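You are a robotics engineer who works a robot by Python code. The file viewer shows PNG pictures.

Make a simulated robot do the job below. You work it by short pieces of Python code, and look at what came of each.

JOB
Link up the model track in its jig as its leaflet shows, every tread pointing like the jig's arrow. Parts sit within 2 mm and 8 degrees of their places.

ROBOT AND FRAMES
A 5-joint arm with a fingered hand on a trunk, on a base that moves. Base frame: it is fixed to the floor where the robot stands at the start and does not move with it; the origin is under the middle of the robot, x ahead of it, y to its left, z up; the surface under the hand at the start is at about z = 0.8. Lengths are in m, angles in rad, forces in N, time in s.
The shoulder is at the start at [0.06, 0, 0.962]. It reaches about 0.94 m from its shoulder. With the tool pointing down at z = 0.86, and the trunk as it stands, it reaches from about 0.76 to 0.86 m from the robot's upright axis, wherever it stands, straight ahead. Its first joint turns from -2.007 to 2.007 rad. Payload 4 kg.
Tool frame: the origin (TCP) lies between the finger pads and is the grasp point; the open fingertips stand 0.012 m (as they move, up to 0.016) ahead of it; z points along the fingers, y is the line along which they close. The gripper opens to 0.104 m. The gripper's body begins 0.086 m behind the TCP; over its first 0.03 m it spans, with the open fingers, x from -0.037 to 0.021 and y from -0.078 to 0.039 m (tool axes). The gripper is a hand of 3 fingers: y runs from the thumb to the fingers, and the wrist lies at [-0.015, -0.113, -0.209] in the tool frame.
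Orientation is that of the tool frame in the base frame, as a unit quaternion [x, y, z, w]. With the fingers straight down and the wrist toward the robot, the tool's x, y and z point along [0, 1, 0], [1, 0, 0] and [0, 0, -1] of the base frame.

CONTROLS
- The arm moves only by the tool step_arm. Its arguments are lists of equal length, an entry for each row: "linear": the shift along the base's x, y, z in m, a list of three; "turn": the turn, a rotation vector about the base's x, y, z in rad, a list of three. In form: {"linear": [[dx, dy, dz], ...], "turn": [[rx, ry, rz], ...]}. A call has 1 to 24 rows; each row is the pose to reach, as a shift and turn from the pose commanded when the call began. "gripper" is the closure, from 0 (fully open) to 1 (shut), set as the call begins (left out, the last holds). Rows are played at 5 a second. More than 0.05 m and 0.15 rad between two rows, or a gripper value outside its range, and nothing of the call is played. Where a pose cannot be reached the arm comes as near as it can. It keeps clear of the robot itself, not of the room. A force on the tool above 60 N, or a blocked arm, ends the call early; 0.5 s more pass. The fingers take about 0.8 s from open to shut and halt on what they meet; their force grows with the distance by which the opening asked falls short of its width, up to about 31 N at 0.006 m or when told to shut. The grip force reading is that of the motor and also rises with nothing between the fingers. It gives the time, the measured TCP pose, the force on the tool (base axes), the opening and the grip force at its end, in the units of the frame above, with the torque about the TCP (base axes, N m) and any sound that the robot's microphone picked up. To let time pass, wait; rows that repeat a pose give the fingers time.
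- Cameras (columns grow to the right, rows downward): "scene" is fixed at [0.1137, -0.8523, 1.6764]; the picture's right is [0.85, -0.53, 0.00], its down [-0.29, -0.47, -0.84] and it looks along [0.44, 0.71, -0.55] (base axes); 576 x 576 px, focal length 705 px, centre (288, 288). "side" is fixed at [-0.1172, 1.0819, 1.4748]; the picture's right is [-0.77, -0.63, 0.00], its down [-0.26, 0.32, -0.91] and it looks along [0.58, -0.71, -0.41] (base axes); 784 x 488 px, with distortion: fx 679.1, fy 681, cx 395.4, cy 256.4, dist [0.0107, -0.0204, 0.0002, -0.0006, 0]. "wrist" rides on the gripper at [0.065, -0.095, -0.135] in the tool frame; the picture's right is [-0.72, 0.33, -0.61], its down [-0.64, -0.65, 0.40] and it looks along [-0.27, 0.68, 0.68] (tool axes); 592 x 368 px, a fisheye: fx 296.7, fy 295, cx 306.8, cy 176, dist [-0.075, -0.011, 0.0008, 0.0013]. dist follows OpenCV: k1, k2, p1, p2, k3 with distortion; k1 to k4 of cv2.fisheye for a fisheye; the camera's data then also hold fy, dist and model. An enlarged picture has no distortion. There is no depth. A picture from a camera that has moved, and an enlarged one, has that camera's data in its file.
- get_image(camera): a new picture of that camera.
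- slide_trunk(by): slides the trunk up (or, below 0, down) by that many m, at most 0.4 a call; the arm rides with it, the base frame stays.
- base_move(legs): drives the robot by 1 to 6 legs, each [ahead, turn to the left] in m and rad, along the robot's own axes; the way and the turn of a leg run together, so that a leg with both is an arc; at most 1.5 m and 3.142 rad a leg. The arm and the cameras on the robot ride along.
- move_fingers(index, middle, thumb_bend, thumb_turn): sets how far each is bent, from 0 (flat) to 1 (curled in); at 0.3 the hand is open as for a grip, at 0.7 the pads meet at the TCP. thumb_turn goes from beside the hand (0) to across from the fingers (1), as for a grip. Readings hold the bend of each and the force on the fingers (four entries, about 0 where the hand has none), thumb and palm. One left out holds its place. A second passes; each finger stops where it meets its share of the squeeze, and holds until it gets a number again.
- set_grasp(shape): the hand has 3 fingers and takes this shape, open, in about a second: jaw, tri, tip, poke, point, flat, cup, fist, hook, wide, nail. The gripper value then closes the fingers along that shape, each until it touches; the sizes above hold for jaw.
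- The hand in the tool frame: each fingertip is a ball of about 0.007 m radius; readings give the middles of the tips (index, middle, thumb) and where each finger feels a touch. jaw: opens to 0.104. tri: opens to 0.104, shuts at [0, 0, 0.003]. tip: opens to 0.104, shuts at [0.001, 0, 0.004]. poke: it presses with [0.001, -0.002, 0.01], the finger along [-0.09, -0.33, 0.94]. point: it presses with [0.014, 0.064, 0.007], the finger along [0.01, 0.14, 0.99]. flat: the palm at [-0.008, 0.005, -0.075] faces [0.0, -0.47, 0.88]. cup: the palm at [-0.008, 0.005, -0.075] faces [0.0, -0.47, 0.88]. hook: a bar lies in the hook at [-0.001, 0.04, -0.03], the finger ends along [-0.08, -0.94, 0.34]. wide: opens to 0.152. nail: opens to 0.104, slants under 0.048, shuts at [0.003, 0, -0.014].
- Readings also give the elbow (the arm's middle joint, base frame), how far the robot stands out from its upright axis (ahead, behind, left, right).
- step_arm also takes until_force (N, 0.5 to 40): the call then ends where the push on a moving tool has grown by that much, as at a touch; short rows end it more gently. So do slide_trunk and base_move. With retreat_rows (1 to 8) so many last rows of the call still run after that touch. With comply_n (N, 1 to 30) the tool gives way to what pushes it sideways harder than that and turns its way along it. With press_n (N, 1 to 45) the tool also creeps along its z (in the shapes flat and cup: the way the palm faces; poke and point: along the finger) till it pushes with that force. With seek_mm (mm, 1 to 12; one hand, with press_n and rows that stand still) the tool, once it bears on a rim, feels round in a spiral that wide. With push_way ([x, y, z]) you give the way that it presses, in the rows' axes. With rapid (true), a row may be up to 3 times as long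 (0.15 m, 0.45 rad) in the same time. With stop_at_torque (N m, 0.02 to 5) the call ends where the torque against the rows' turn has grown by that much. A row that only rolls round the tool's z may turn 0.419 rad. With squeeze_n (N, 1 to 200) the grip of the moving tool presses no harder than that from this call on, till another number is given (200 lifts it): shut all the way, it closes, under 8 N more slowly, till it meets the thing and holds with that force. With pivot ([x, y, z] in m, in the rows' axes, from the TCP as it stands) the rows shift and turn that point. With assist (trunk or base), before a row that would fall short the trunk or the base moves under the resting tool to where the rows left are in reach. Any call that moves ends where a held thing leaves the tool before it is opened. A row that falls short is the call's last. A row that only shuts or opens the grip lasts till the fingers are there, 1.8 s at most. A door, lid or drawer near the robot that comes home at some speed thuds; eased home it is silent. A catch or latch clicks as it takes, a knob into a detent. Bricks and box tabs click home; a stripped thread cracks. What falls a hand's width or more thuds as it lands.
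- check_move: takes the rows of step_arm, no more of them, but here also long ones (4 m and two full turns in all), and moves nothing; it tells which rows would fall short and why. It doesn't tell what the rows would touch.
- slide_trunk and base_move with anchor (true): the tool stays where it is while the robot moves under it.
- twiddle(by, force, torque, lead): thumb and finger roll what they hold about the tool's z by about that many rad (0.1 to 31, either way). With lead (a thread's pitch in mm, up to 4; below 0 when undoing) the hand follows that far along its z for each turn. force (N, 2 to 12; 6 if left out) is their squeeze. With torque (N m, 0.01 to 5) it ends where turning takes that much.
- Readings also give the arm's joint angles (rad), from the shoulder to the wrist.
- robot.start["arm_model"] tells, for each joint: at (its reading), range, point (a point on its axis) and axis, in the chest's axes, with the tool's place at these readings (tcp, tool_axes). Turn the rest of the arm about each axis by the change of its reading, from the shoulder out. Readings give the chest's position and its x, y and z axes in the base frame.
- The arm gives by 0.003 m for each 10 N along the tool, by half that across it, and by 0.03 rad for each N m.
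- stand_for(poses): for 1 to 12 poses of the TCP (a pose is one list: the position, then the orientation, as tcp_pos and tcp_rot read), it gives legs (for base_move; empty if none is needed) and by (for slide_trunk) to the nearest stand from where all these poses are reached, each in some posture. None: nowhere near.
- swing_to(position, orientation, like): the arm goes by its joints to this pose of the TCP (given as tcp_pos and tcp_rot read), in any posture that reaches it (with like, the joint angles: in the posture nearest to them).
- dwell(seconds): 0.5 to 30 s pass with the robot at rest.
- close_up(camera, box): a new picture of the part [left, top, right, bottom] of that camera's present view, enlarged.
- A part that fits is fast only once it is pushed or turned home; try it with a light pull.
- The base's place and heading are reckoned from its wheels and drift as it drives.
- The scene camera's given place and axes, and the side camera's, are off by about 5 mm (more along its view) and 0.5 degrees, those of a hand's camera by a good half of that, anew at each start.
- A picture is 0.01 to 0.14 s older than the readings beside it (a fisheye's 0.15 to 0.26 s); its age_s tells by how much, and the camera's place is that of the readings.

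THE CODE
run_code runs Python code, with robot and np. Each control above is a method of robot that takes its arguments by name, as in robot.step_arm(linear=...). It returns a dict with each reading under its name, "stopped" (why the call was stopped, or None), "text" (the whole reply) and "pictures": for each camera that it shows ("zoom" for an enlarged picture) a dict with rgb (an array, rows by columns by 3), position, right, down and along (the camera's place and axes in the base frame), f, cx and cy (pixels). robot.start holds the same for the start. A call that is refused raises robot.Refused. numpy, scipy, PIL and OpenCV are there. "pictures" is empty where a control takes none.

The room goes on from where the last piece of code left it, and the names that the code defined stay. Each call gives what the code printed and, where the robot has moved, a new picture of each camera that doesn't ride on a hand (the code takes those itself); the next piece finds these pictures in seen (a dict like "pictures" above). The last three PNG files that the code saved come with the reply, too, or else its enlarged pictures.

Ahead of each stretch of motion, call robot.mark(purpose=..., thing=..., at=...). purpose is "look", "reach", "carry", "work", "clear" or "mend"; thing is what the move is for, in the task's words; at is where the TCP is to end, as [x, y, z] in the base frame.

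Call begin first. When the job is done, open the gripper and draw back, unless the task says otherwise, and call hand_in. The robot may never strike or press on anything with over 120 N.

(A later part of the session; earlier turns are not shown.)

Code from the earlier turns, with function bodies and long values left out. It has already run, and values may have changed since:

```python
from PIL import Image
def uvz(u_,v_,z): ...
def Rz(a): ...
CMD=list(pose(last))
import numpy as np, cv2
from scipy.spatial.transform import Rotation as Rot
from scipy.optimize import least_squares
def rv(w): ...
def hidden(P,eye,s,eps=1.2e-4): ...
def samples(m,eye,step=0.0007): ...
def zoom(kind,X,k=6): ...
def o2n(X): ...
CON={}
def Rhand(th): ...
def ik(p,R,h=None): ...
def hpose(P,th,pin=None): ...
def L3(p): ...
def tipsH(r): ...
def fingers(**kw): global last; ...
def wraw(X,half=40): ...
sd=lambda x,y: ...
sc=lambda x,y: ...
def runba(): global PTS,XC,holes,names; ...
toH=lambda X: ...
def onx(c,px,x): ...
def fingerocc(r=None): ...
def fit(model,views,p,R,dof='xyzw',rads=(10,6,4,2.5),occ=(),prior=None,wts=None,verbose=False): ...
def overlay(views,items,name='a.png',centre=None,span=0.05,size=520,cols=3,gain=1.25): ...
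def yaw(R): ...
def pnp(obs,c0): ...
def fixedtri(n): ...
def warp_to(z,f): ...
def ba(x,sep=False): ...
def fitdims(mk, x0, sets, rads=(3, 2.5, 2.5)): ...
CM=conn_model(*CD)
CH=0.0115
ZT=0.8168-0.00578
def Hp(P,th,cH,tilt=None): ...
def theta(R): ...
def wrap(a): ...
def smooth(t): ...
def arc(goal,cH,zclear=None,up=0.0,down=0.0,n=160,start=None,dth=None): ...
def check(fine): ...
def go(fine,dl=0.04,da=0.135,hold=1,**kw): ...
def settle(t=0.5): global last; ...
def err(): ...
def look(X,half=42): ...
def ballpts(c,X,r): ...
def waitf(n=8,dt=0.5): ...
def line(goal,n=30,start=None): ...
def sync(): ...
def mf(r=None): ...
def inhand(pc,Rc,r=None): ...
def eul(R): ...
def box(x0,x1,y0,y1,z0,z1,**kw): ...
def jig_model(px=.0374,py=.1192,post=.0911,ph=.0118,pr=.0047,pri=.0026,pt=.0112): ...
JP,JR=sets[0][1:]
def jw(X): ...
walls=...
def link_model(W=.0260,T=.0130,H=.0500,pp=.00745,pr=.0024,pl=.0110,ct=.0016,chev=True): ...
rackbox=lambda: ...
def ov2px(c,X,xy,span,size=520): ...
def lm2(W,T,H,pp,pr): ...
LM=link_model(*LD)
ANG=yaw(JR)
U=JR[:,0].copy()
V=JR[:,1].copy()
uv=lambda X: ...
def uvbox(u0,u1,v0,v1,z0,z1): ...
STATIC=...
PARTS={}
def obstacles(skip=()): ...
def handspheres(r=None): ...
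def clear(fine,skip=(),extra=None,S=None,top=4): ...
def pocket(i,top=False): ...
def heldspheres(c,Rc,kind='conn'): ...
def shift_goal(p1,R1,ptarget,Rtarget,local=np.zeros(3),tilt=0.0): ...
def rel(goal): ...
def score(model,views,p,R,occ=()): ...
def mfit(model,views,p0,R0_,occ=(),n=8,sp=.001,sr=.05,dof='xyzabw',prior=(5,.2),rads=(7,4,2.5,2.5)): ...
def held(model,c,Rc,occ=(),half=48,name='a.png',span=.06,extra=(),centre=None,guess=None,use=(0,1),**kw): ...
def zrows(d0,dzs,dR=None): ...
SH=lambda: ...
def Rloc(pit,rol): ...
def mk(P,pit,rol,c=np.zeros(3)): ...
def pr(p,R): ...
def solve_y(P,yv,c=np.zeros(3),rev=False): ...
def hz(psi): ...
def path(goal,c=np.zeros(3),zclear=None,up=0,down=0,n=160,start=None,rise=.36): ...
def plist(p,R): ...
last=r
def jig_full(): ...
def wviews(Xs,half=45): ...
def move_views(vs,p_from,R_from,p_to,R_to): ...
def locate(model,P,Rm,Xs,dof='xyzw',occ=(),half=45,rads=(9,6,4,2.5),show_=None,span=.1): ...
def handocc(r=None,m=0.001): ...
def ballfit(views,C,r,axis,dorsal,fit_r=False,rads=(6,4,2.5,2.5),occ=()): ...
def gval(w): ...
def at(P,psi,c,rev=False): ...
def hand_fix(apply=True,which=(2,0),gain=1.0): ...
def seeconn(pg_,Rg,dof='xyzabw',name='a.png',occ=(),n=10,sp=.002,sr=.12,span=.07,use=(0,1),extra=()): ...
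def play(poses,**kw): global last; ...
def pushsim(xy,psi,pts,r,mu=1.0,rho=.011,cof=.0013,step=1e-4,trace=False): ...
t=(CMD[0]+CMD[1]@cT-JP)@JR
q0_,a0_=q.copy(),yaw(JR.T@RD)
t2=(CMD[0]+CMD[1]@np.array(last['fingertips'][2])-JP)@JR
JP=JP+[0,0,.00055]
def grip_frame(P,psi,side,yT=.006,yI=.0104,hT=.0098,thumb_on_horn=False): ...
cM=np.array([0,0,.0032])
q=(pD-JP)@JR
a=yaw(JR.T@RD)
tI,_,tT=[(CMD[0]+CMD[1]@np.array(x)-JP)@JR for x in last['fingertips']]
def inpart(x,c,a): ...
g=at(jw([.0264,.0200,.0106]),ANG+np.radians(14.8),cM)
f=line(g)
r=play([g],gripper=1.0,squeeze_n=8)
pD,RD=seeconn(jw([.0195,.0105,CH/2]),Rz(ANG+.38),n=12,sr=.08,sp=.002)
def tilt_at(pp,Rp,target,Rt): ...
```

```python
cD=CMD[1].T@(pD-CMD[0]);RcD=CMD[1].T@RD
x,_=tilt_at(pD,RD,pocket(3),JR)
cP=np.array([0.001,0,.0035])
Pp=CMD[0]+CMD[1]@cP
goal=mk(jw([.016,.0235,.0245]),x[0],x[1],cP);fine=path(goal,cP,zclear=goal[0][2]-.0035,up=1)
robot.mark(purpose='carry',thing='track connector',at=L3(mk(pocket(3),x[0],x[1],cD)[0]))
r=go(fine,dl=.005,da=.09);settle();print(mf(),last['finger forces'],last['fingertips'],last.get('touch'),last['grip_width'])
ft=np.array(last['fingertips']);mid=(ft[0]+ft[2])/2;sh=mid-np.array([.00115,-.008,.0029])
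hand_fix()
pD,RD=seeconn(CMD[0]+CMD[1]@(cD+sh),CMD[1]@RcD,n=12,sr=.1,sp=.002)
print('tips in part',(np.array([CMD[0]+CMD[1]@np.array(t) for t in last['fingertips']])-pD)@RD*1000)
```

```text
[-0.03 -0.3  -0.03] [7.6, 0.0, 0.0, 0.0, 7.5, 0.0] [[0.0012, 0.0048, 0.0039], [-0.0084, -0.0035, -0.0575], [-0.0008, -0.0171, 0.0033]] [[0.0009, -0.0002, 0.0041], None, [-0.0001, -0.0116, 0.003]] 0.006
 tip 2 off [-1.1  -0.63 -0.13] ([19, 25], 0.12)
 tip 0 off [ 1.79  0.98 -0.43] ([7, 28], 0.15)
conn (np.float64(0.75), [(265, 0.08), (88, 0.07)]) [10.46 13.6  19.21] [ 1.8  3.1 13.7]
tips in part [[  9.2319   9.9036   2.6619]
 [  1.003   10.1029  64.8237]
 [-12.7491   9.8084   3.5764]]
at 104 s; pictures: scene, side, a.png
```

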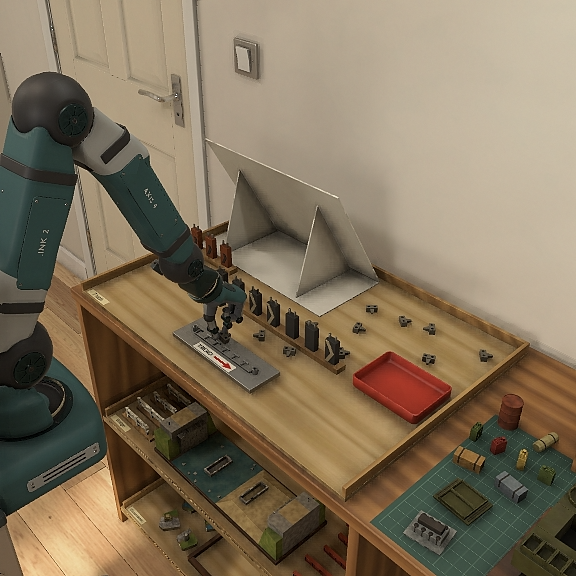

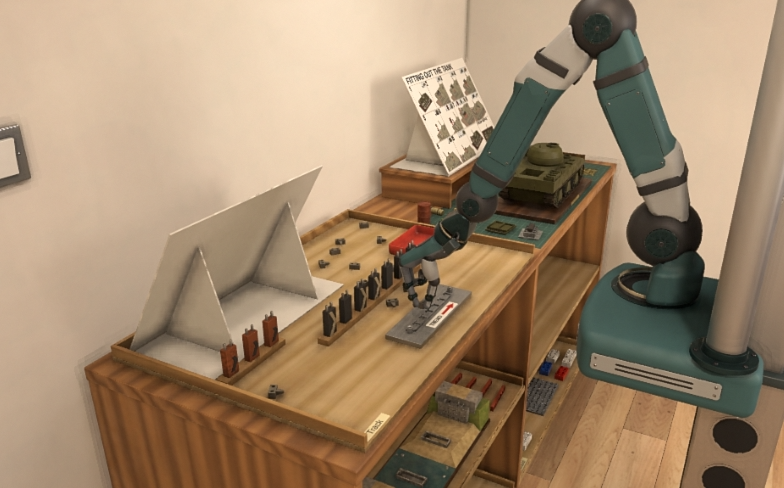

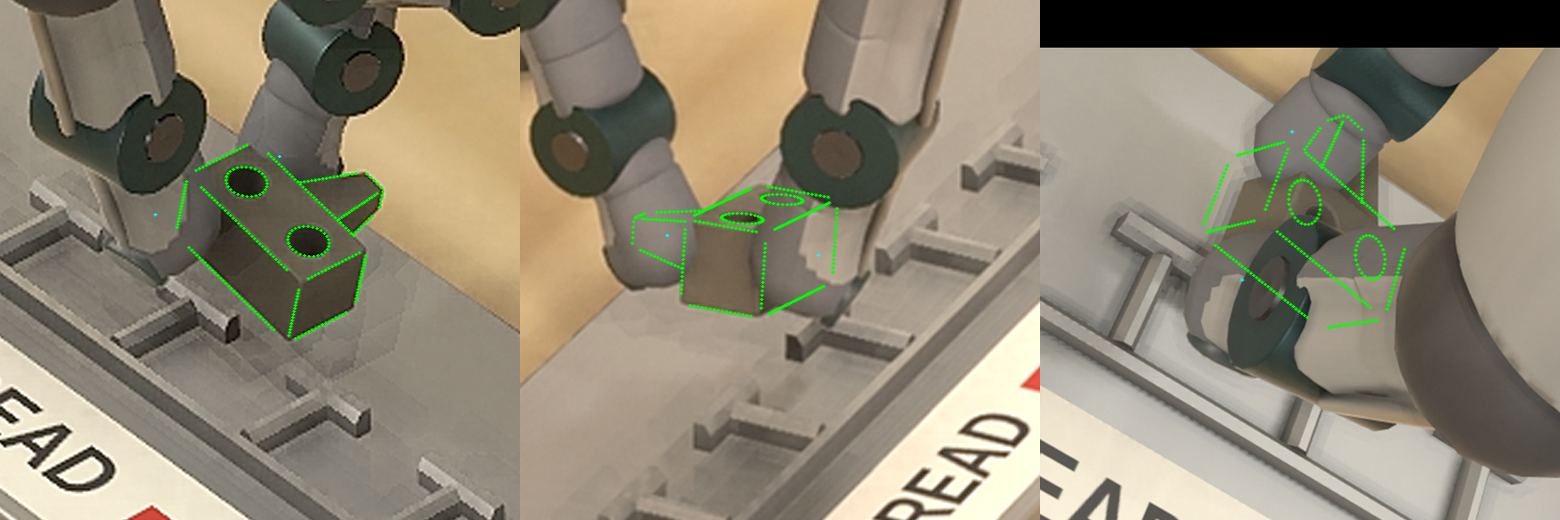

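```python
def orient(pp,Rp,local,target,Rt,w=(1,1,3)):
    """reachable tool pose that puts the held part's point local on target, as near to Rt as the arm allows"""
    c=CMD[1].T@(pp+Rp@local-CMD[0]);Rc=CMD[1].T@Rp
    def e(x): return Rot.from_matrix(Rt.T@mk(target,x[0],x[1],c)[1]@Rc).as_rotvec()
    rs=least_squares(lambda x:e(x)*w,pr(*CMD),bounds=([0,-2.985],[6,2.985]));return rs.x,c,np.degrees(e(rs.x)).round(1)
loc=np.array([0,.0099,.0031]);pk=pocket(3)-[0,0,CH/2]
x,c,e=orient(pD,RD,loc,pk+V*.009+[0,0,.014],JR,(1,1,6));print(e)
cur=(pD+RD@loc-pk)@JR;print(cur)
pts=[(.007,.0095,.0235),(.0025,.009,.0225),(0,.009,.0205),(0,.009,.0185),(0,.009,.0185)]
r=play([mk(pk+JR@np.array(a),x[0],x[1],c) for a in pts]);settle()
RcD=None
pD,RD=seeconn(pk+V*-.0+[0,0,.013],Rz(ANG)@rv([.23,0,0]),n=8,sr=.05,sp=.001,extra=[(walls,JP,JR)])
print('pinch point',(pD+RD@loc-pk)@JR*1000)
```

```text
[14.6  2.3  0.3]
[0.0105 0.0085 0.0246]
conn (np.float64(0.76), [(271, 0.08), (81, 0.05)]) [-0.29 13.56 12.89] [ 0.7  2.2 14.5]
pinch point [-0.1921  8.4333 18.3595]
at 106 s; pictures: scene, side, a.png
```

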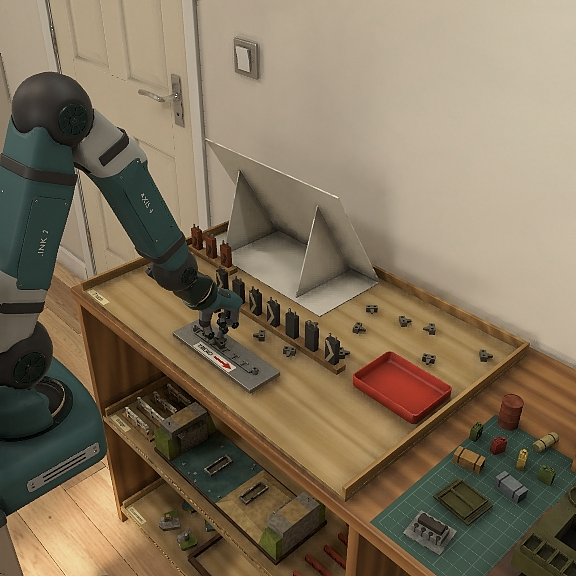

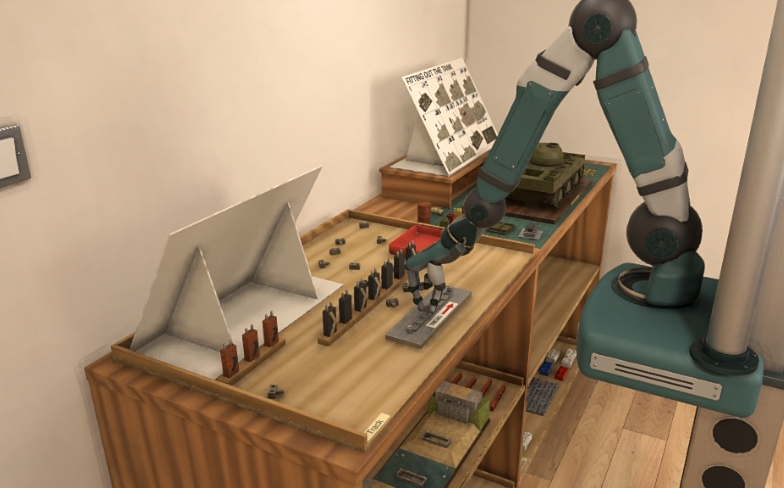

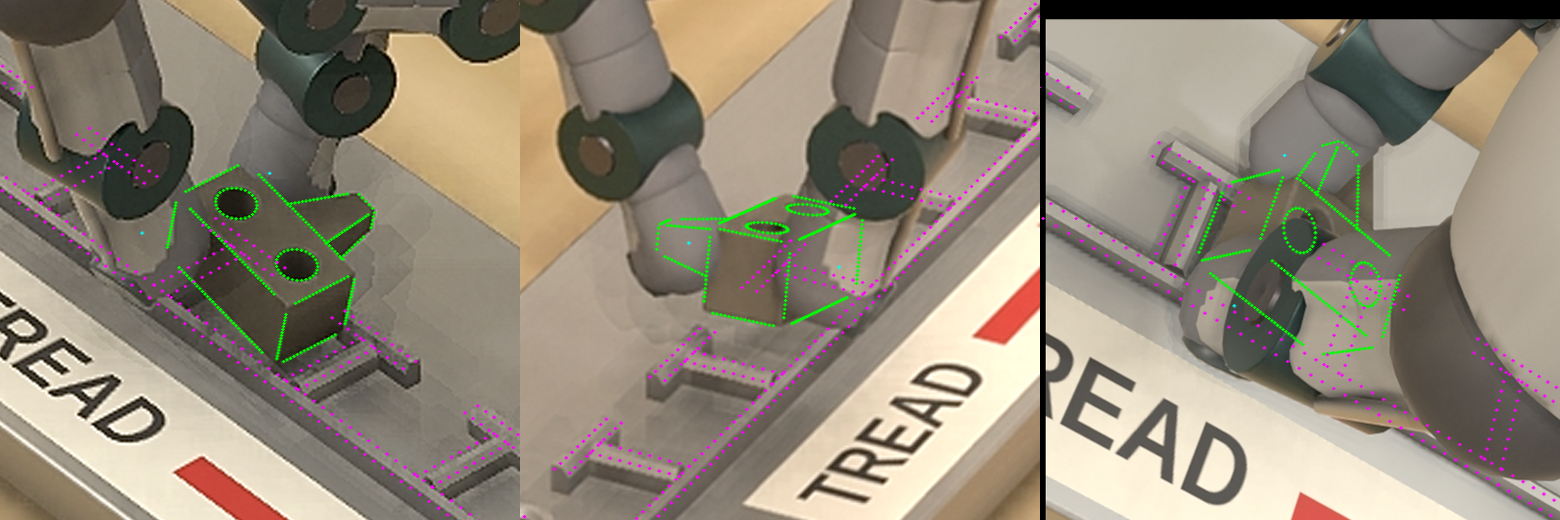

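```python
x,c,e=orient(pD,RD,loc,pk+V*.009+[0,0,.014],JR,(1,1,6))
pts=[(0,.009,.0165),(0,.009,.0147),(0,.0091,.0135),(0,.0093,.0124),(0,.0095,.0113),(0,.0097,.0103),(0,.0097,.0103),(0,.0097,.0103)]
r=play([mk(pk+JR@np.array(a),x[0],x[1],c) for a in pts],until_force=5);settle();print(mf(),last['finger forces'],last['fingertips'],last.get('touch'))
pD,RD=seeconn(pk+[0,0,.0068],Rz(ANG)@rv([.08,0,0]),n=8,sr=.08,sp=.001,extra=[(walls,JP,JR)])
print('pinch point',(pD+RD@loc-pk)@JR*1000)
```

```text
[-0.42 -0.87  3.71] [7.8, 0.0, 0.1, 0.0, 8.6, 0.1] [[0.0012, 0.0048, 0.0039], [-0.0084, -0.0035, -0.0575], [0.0001, -0.0166, 0.0031]] [[0.0023, 0.0003, 0.0039], None, [-0.0005, -0.012, 0.003]]
conn (np.float64(0.66), [(270, 0.09), (96, 0.1)]) [ 0.07 14.52  7.76] [0.3 0.3 9.6]
pinch point [ 0.0534  9.8264 12.4675]
at 108 s; pictures: scene, side, a.png
```

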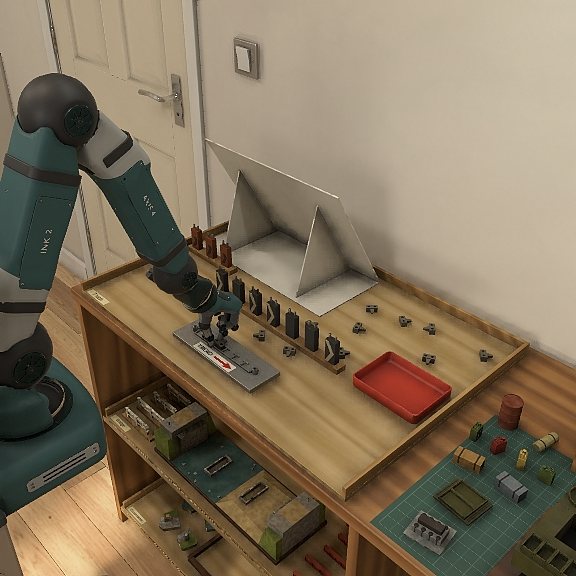

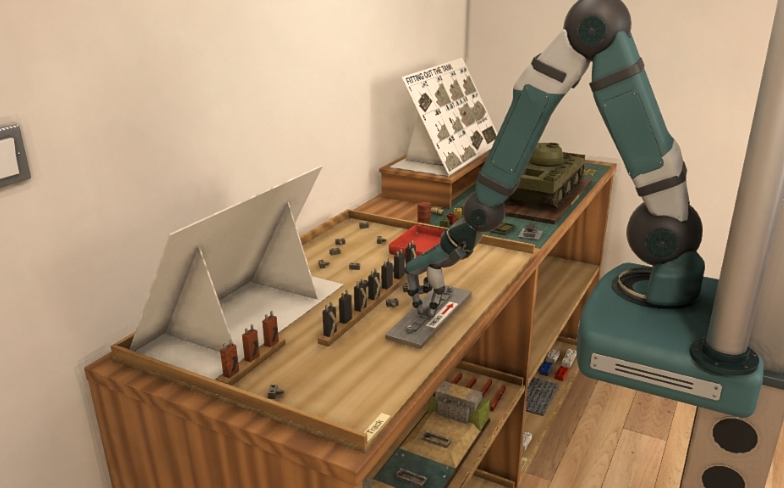

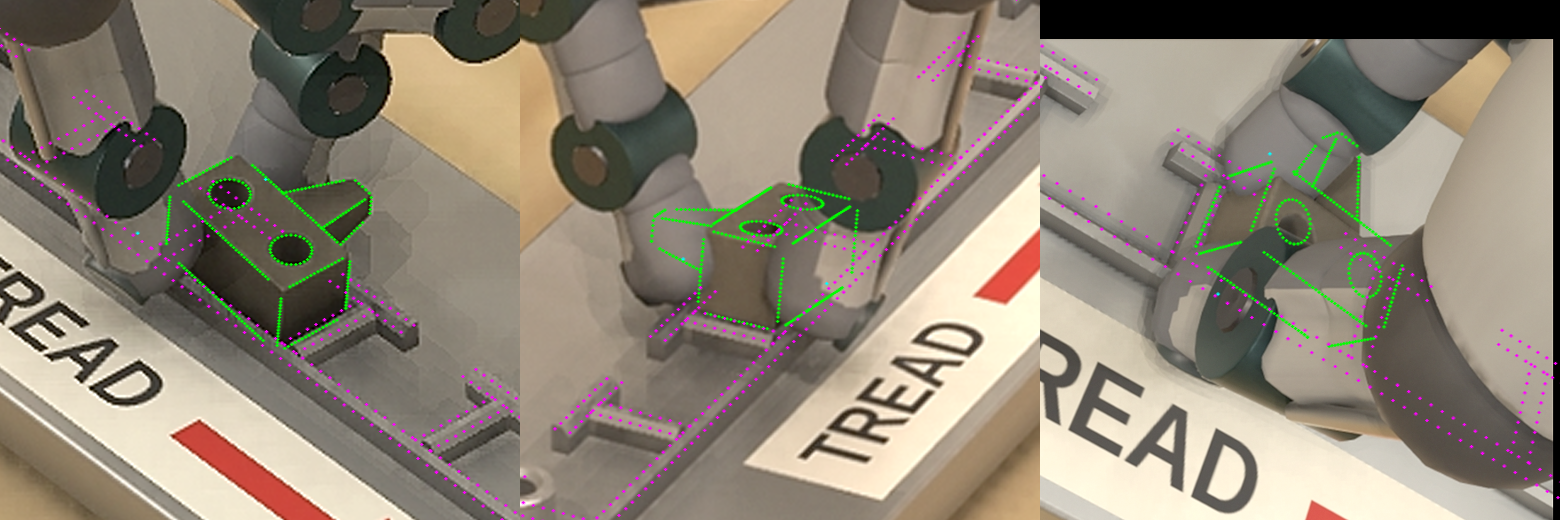

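```python
p,R=CMD
r=play([(p-V*a+[0,0,-b],R) for a,b in ((.0008,0),(.0012,.0004),(.0012,.001),(.001,.0016),(.001,.0016),(.001,.0016))],until_force=4);settle();print(mf(),last['finger forces'],last['fingertips'],last.get('touch'))
pD,RD=seeconn(pk+[0,0,.0066],Rz(ANG)@rv([.07,0,0]),n=8,sr=.08,sp=.001,extra=[(walls,JP,JR)])
print('pinch point',(pD+RD@loc-pk)@JR*1000)
```

```text
[ 0.1  -0.74  6.14] [10.0, 0.0, 0.1, 0.0, 8.4, 0.0] [[0.0019, 0.004, 0.0035], [-0.0084, -0.0035, -0.0575], [0.0001, -0.0176, 0.0026]] [[0.0011, 0.001, 0.0049], None, [0.0002, -0.0116, 0.0032]]
conn (np.float64(0.66), [(271, 0.08), (106, 0.1)]) [ 0.06 14.38  7.77] [0.5 0.1 9.8]
pinch point [-0.0162  9.6743 12.5094]
at 110 s; pictures: scene, side, a.png
```

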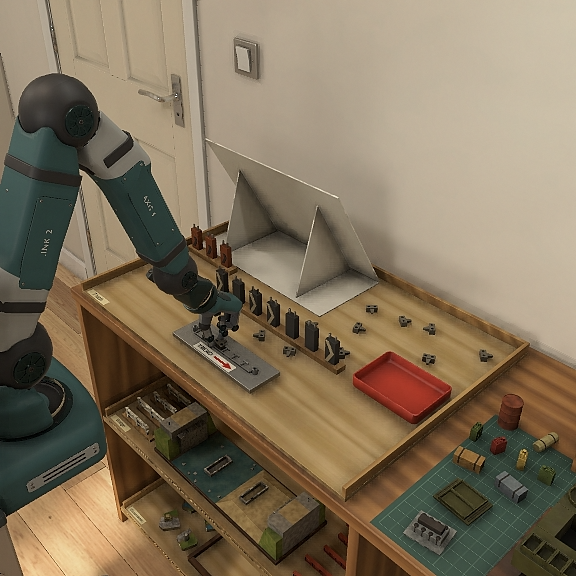

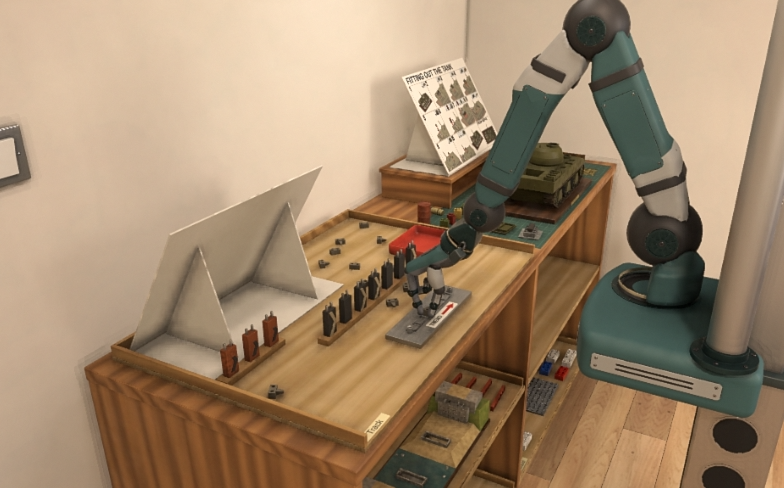

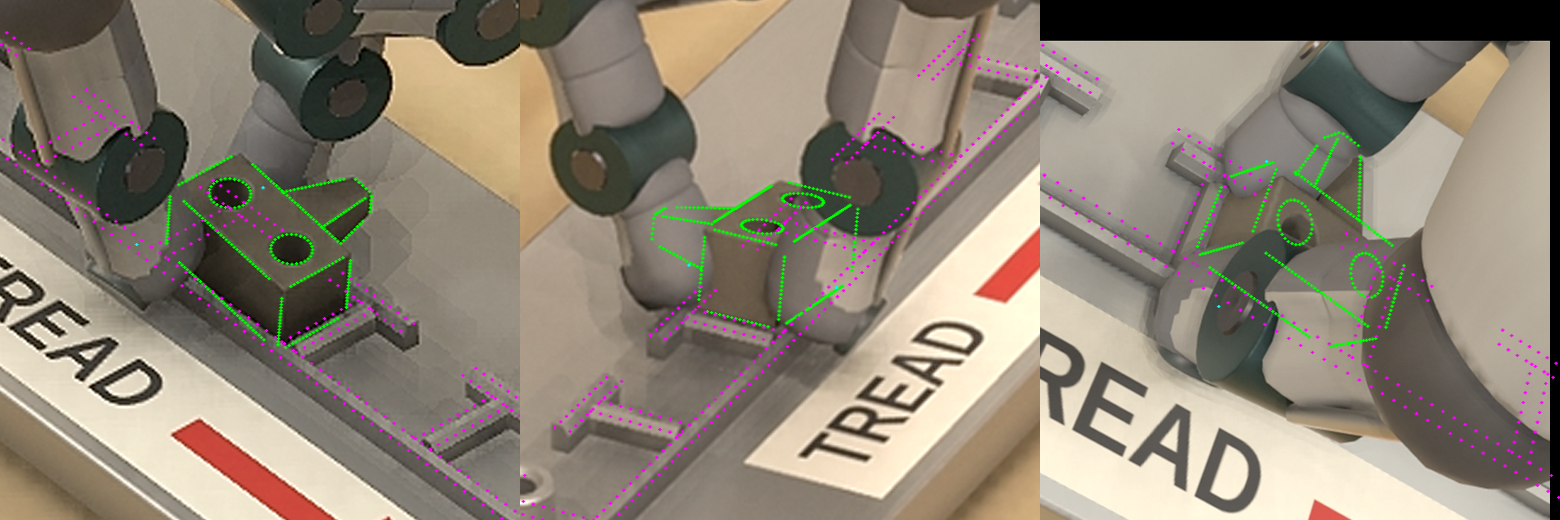

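```python
import inspect, time
pD,RD=seeconn(pD,RD,span=.06,sp=.0005,sr=.03)
a=robot.get_image(camera='scene')['pictures']['scene']['rgb'];b=robot.get_image(camera='side')['pictures']['side']['rgb']
m=Image.new('RGB',(576+784,576));m.paste(Image.fromarray(a),(0,0));m.paste(Image.fromarray(b),(576,0));m.save('b.png')
print(err(), (CMD[0]-JP)@JR*1000, eul(JR.T@CMD[1]))
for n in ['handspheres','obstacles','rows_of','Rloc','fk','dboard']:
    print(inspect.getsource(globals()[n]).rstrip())
```

```text
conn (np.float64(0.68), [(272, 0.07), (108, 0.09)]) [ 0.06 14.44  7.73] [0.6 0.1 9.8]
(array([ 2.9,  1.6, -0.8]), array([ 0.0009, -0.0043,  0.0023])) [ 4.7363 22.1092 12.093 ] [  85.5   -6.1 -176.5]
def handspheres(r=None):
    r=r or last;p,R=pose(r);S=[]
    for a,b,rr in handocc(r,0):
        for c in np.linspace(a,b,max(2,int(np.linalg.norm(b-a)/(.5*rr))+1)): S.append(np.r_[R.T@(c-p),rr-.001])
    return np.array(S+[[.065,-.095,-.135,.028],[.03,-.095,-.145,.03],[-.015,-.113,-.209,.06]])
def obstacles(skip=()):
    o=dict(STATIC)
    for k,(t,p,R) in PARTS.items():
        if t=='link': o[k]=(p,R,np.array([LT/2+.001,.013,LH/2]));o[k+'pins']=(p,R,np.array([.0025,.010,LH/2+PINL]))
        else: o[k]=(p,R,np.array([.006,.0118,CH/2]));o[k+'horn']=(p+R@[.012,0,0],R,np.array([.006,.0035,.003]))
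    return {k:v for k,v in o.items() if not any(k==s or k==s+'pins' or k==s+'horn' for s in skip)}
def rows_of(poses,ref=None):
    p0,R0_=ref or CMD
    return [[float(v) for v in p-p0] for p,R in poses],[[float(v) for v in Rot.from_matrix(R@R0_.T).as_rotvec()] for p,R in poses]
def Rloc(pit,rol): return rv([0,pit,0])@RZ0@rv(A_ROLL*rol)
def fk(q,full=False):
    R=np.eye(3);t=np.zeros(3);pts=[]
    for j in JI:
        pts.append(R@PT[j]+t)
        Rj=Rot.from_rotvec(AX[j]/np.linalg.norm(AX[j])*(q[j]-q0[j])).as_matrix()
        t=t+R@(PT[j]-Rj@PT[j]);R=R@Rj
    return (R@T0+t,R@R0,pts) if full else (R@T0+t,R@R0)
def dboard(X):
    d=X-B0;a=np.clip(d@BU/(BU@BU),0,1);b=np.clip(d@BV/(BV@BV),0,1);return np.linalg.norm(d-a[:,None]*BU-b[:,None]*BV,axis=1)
at 110 s; pictures: a.png, b.png
```

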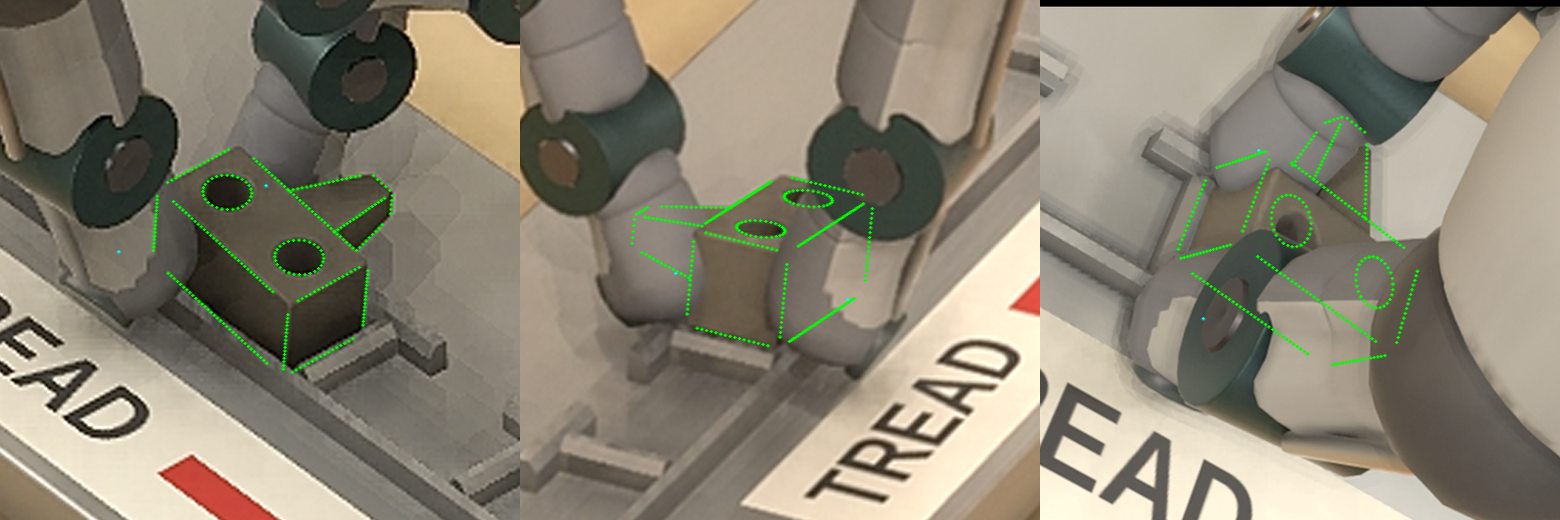

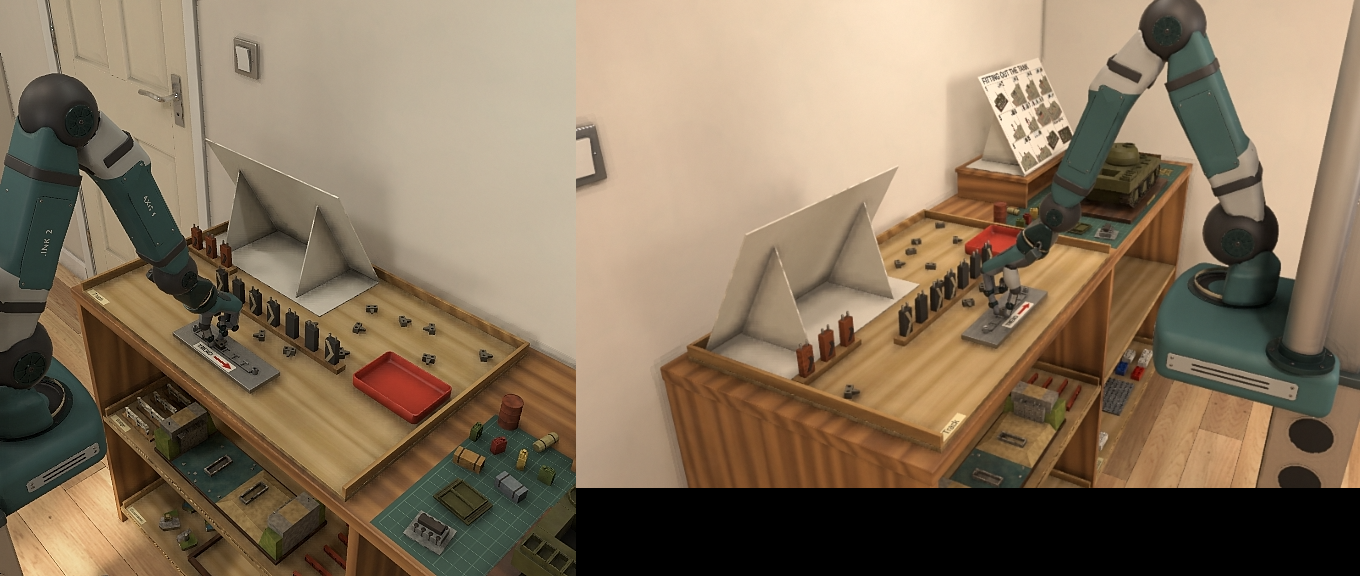

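```python
g=(CMD[0]+JR@np.array([0,-.0006,.0036]),CMD[1])
robot.mark(purpose='carry',thing='connector',at=L3(g[0]))
r=play([(CMD[0]+JR@np.array([0,0,.003]),CMD[1]),g]);settle();print(mf(),last['grasp_force'],last['fingertips'])
pD,RD=seeconn(pD+JR@[0,-.0012,0],RD,span=.06,sp=.0007,sr=.03)
for s in (1,-1): print(((pD+RD@[0,s*.01175,-CH/2]-JP)@JR*1000).round(2))
```

```text
[ 0.91  0.72 -0.02] 7.5 [[0.0014, 0.005, 0.0044], [-0.0084, -0.0035, -0.0575], [0.0002, -0.0168, 0.0027]]
conn (np.float64(0.67), [(253, 0.08), (81, 0.1)]) [ 0.02 13.52  8.07] [ 1.3  1.3 10.6]
[-0.35 26.12  4.59]
[0.09 3.03 0.26]
at 112 s; pictures: scene, side, a.png
```

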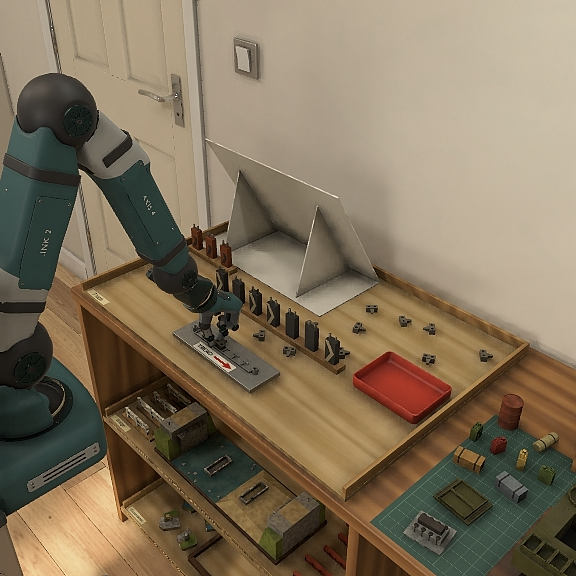

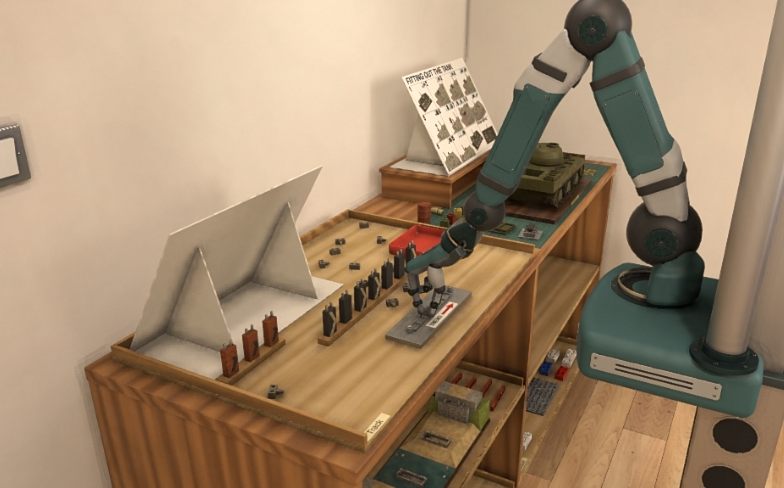

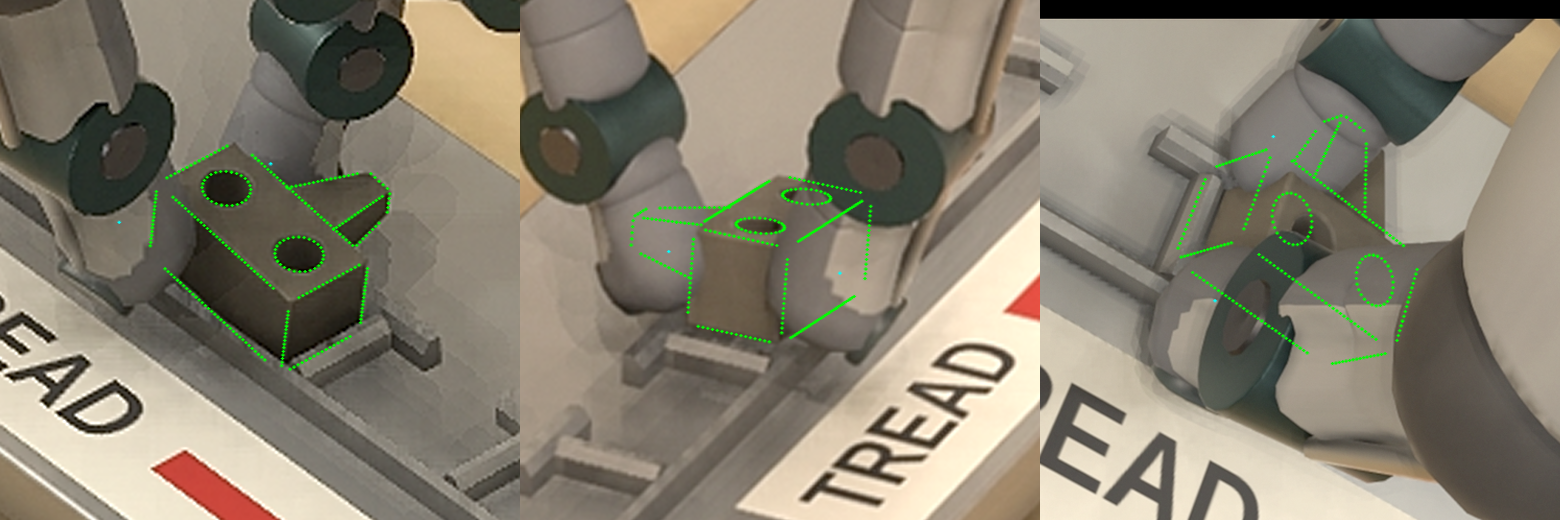

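```python
g=(CMD[0]+JR@np.array([0,-.0009,0]),CMD[1])
r=play([g])
robot.mark(purpose='clear',thing='connector',at=L3(g[0]))
r=play([g,g],gripper=gval(.028));settle();print(mf(),last['grasp_force'],last['fingertips'])
pD,RD=seeconn(pocket(3),JR,span=.06,sp=.001,sr=.06)
for s in (1,-1): print(((pD+RD@[0,s*.01175,-CH/2]-JP)@JR*1000).round(2))
```

```text
[-0.4   0.   -0.21] 0.1 [[0.0005, 0.0213, 0.0042], [-0.0077, -0.004, -0.049], [-0.0002, -0.0216, 0.0023]]
conn (np.float64(0.82), [(269, 0.06), (226, 0.05)]) [ 0.17 13.55  5.77] [-0.7 -0.1 -0.1]
[ 0.31 25.3   0.01]
[0.04 1.8  0.03]
at 114 s; pictures: scene, side, a.png
```

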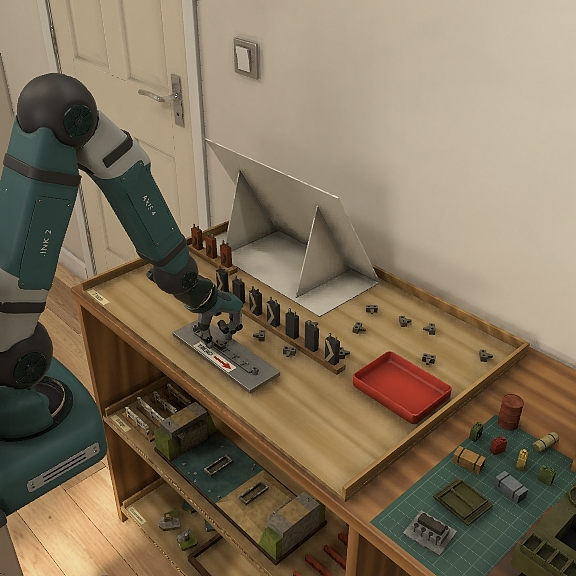

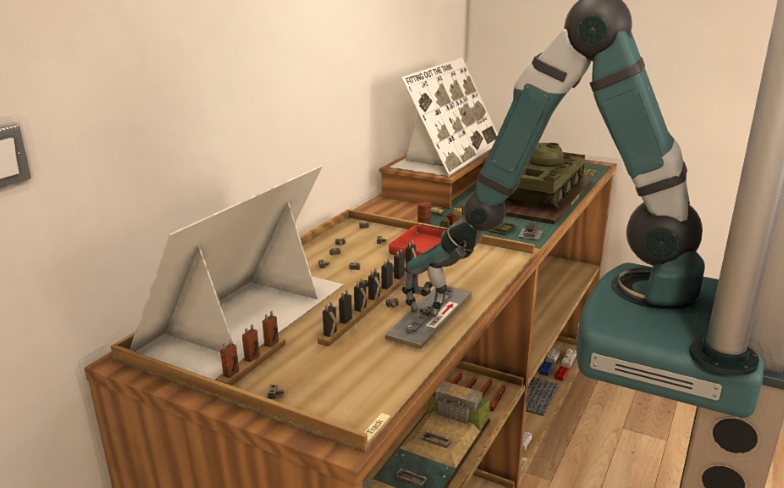

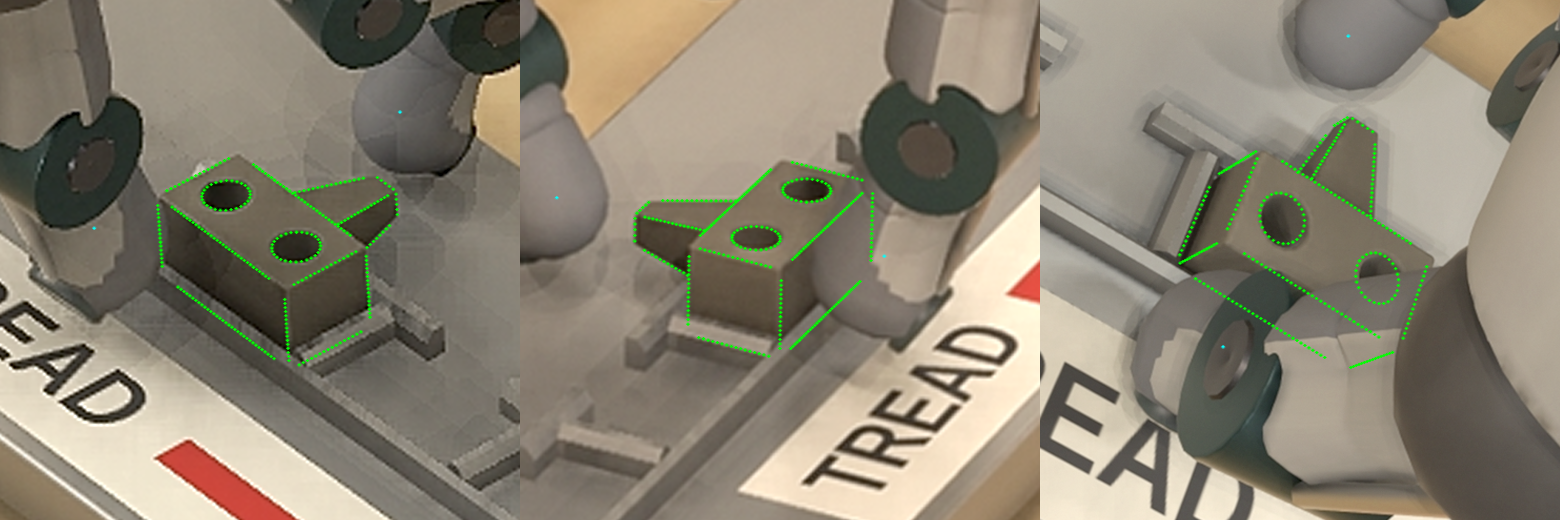

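```python
PARTS['D']=('conn',pD,RD);CON.pop('D',None);PLACED={'b3':(pD,RD)}
CON['F']=(uvz(.78,-.04,ZT+CH/2),ANG-np.radians(10))
def sheet(names,name='a.png',span=.07,size=260):
    m=Image.new('RGB',(size*6,size*2*((len(names)+5)//6)))
    for i,k in enumerate(names):
        P,psi=CON[k];vs=[zoom('scene',P),zoom('side',P)];VW[k]=vs
        overlay(vs,[(CM,P,Rz(psi))],span=span,size=size,cols=1,name='/tmp/t.png');m.paste(Image.open('/tmp/t.png'),((i%6)*size,(i//6)*2*size))
    m.save(name)
VW={}
sheet(sorted(CON))
print(sorted(CON))
```

```text
['A', 'B', 'C', 'E', 'F', 'G', 'H', 'I', 'J', 'K', 'L']
at 114 s; pictures: t.png, a.png
```

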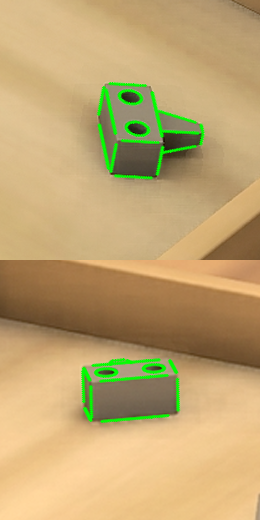

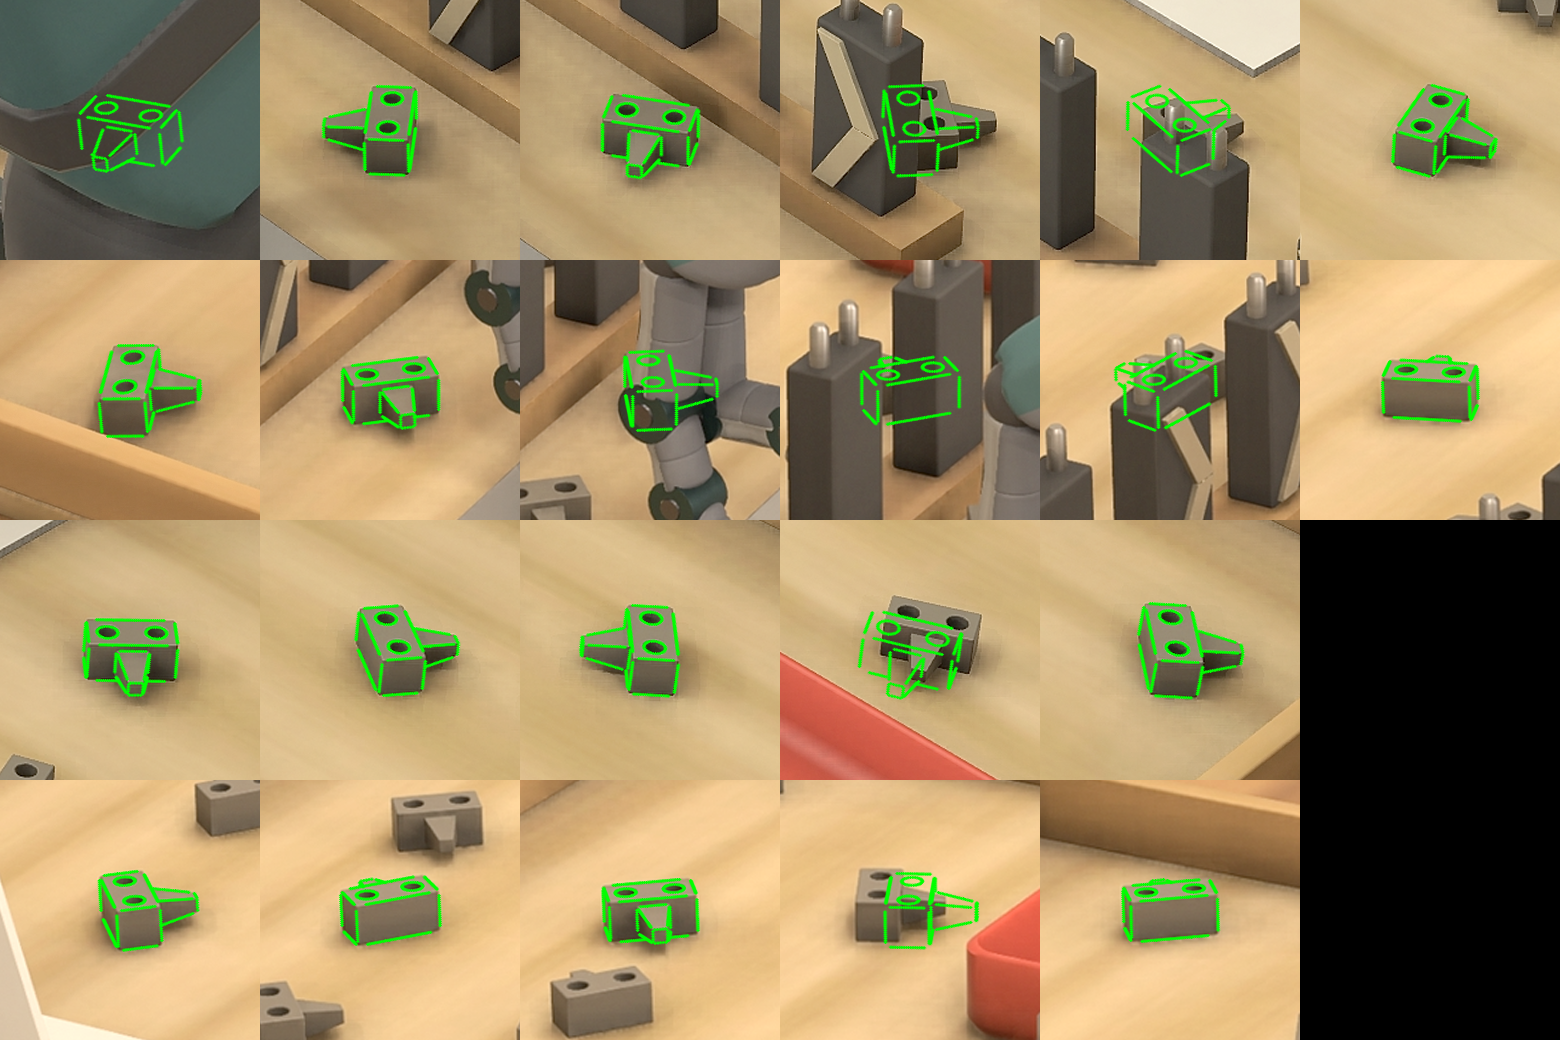

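```python
def linkocc(): return [dict(p=p,R=R,s=LM) for k,(t,p,R) in PARTS.items() if t=='link']
def cfit(k,vs,guess=None,occ=(),n=10,sp=.002,sr=.12,dof='xyw',store=True):
    P,psi=guess or CON[k];P=np.array([P[0],P[1],ZT+CH/2]) if 'z' not in dof else P
    p1,R1,info=mfit(CM,vs,P,Rz(psi),occ=list(occ),n=n,sp=sp,sr=sr,dof=dof,rads=(12,7,4,2.5),prior=(15,.8))
    az=np.arctan2(*(p1-SH())[1::-1]);print(k,info,'u,v,z',round(p1@U,4),round(p1@V,4),round(p1[2],4),'horn-U',round(np.degrees(wrap(yaw(R1)-ANG)),1),'rel',round(np.degrees(wrap(yaw(R1)-az)),1),'moved',((p1-CON[k][0])*1000).round(1))
    if store: CON[k]=(p1,yaw(R1));PARTS[k]=('conn',p1,R1)
    return p1,R1,info
print(type(LM),list(LM.keys()) if isinstance(LM,dict) else None)
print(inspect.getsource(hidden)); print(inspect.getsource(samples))
print({k:(((c-JP)@JR*1000).round(1),(h*1000).round(1)) for k,(c,R,h) in STATIC.items()})
print(type(walls)); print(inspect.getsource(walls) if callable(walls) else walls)
_=cfit('K',VW['K'],guess=(CON['K'][0]+.007*U+.0*V,CON['K'][1]),sp=.003,n=14)
for k in 'GHIJL': _=cfit(k,VW[k],n=3,sp=.0005,sr=.03)
_=cfit('A',VW['A'][1:],n=3,sp=.0005,sr=.03,store=False)
```

```text
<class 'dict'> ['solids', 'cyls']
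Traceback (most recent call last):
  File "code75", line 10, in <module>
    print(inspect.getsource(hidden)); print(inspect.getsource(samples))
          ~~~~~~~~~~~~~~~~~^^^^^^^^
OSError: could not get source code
at 114 s; pictures: none, as the robot has not moved
```

```python
def linkocc(): return [dict(p=p,R=R,s=LM['solids']) for k,(t,p,R) in PARTS.items() if t=='link']
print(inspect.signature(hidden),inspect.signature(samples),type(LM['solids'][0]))
print({k:(((c-JP)@JR*1000).round(1).tolist(),(h*1000).round(1).tolist()) for k,(c,R,h) in STATIC.items()})
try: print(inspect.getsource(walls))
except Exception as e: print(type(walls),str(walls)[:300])
_=cfit('K',VW['K'],guess=(CON['K'][0]+.007*U+.0*V,CON['K'][1]),sp=.003,n=14)
for k in 'GHIJL': _=cfit(k,VW[k],n=3,sp=.0005,sr=.03)
_=cfit('A',VW['A'][1:],n=3,sp=.0005,sr=.03,store=False)
for k in 'EF': _=cfit(k,VW[k][:1],guess=(CON[k][0]+.005*U,CON[k][1]-(.3 if k=='F' else 0)),occ=linkocc(),n=20,sp=.003,sr=.2)
sheet(['K','E','F'])
```

```text
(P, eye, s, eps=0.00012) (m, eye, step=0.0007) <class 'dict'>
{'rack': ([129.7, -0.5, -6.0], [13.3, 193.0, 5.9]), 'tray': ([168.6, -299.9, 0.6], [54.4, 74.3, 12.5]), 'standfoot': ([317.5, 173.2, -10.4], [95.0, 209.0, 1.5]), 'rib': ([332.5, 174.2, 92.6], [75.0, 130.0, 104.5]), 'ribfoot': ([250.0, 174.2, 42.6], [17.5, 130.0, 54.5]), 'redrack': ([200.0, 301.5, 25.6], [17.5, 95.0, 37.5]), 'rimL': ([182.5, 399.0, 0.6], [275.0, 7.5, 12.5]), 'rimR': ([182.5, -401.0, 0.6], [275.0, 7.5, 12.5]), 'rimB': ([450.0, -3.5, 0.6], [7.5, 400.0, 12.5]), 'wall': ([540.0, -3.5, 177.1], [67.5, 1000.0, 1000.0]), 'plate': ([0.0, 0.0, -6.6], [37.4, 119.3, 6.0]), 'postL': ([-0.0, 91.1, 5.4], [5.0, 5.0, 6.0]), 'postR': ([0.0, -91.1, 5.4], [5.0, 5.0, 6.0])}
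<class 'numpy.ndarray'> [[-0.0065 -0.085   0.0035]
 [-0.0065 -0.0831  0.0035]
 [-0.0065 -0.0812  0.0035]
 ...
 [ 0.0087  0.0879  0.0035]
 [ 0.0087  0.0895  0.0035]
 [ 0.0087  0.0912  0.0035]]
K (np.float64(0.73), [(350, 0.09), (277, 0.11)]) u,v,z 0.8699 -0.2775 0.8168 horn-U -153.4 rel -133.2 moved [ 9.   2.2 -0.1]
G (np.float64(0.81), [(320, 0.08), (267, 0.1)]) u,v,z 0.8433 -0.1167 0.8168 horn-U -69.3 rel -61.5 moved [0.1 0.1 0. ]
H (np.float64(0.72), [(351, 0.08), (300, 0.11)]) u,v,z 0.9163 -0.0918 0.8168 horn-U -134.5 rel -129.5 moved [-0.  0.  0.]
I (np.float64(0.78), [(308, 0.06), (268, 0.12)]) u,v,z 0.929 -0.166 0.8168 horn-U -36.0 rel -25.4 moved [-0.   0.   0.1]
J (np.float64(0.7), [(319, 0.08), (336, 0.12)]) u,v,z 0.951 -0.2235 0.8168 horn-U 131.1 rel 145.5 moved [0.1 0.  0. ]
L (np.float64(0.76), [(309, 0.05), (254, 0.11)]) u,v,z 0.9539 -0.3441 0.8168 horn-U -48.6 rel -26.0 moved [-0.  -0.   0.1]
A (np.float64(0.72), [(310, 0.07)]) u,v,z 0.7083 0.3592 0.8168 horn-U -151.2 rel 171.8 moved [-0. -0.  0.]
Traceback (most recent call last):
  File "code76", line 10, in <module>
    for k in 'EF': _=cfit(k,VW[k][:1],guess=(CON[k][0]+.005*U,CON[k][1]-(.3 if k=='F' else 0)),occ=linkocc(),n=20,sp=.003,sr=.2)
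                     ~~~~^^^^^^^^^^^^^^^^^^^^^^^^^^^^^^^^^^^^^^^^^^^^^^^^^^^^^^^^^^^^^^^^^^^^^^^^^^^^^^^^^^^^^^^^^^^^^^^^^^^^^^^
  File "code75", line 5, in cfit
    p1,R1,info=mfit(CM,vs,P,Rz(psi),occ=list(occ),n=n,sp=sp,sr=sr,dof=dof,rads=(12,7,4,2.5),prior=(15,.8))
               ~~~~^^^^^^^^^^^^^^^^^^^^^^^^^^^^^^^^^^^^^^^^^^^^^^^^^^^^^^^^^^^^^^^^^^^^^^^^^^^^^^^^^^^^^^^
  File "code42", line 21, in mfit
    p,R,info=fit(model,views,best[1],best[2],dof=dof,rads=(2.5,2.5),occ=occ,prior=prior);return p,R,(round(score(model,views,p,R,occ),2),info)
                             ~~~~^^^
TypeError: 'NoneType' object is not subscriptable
at 114 s; pictures: none, as the robot has not moved
```

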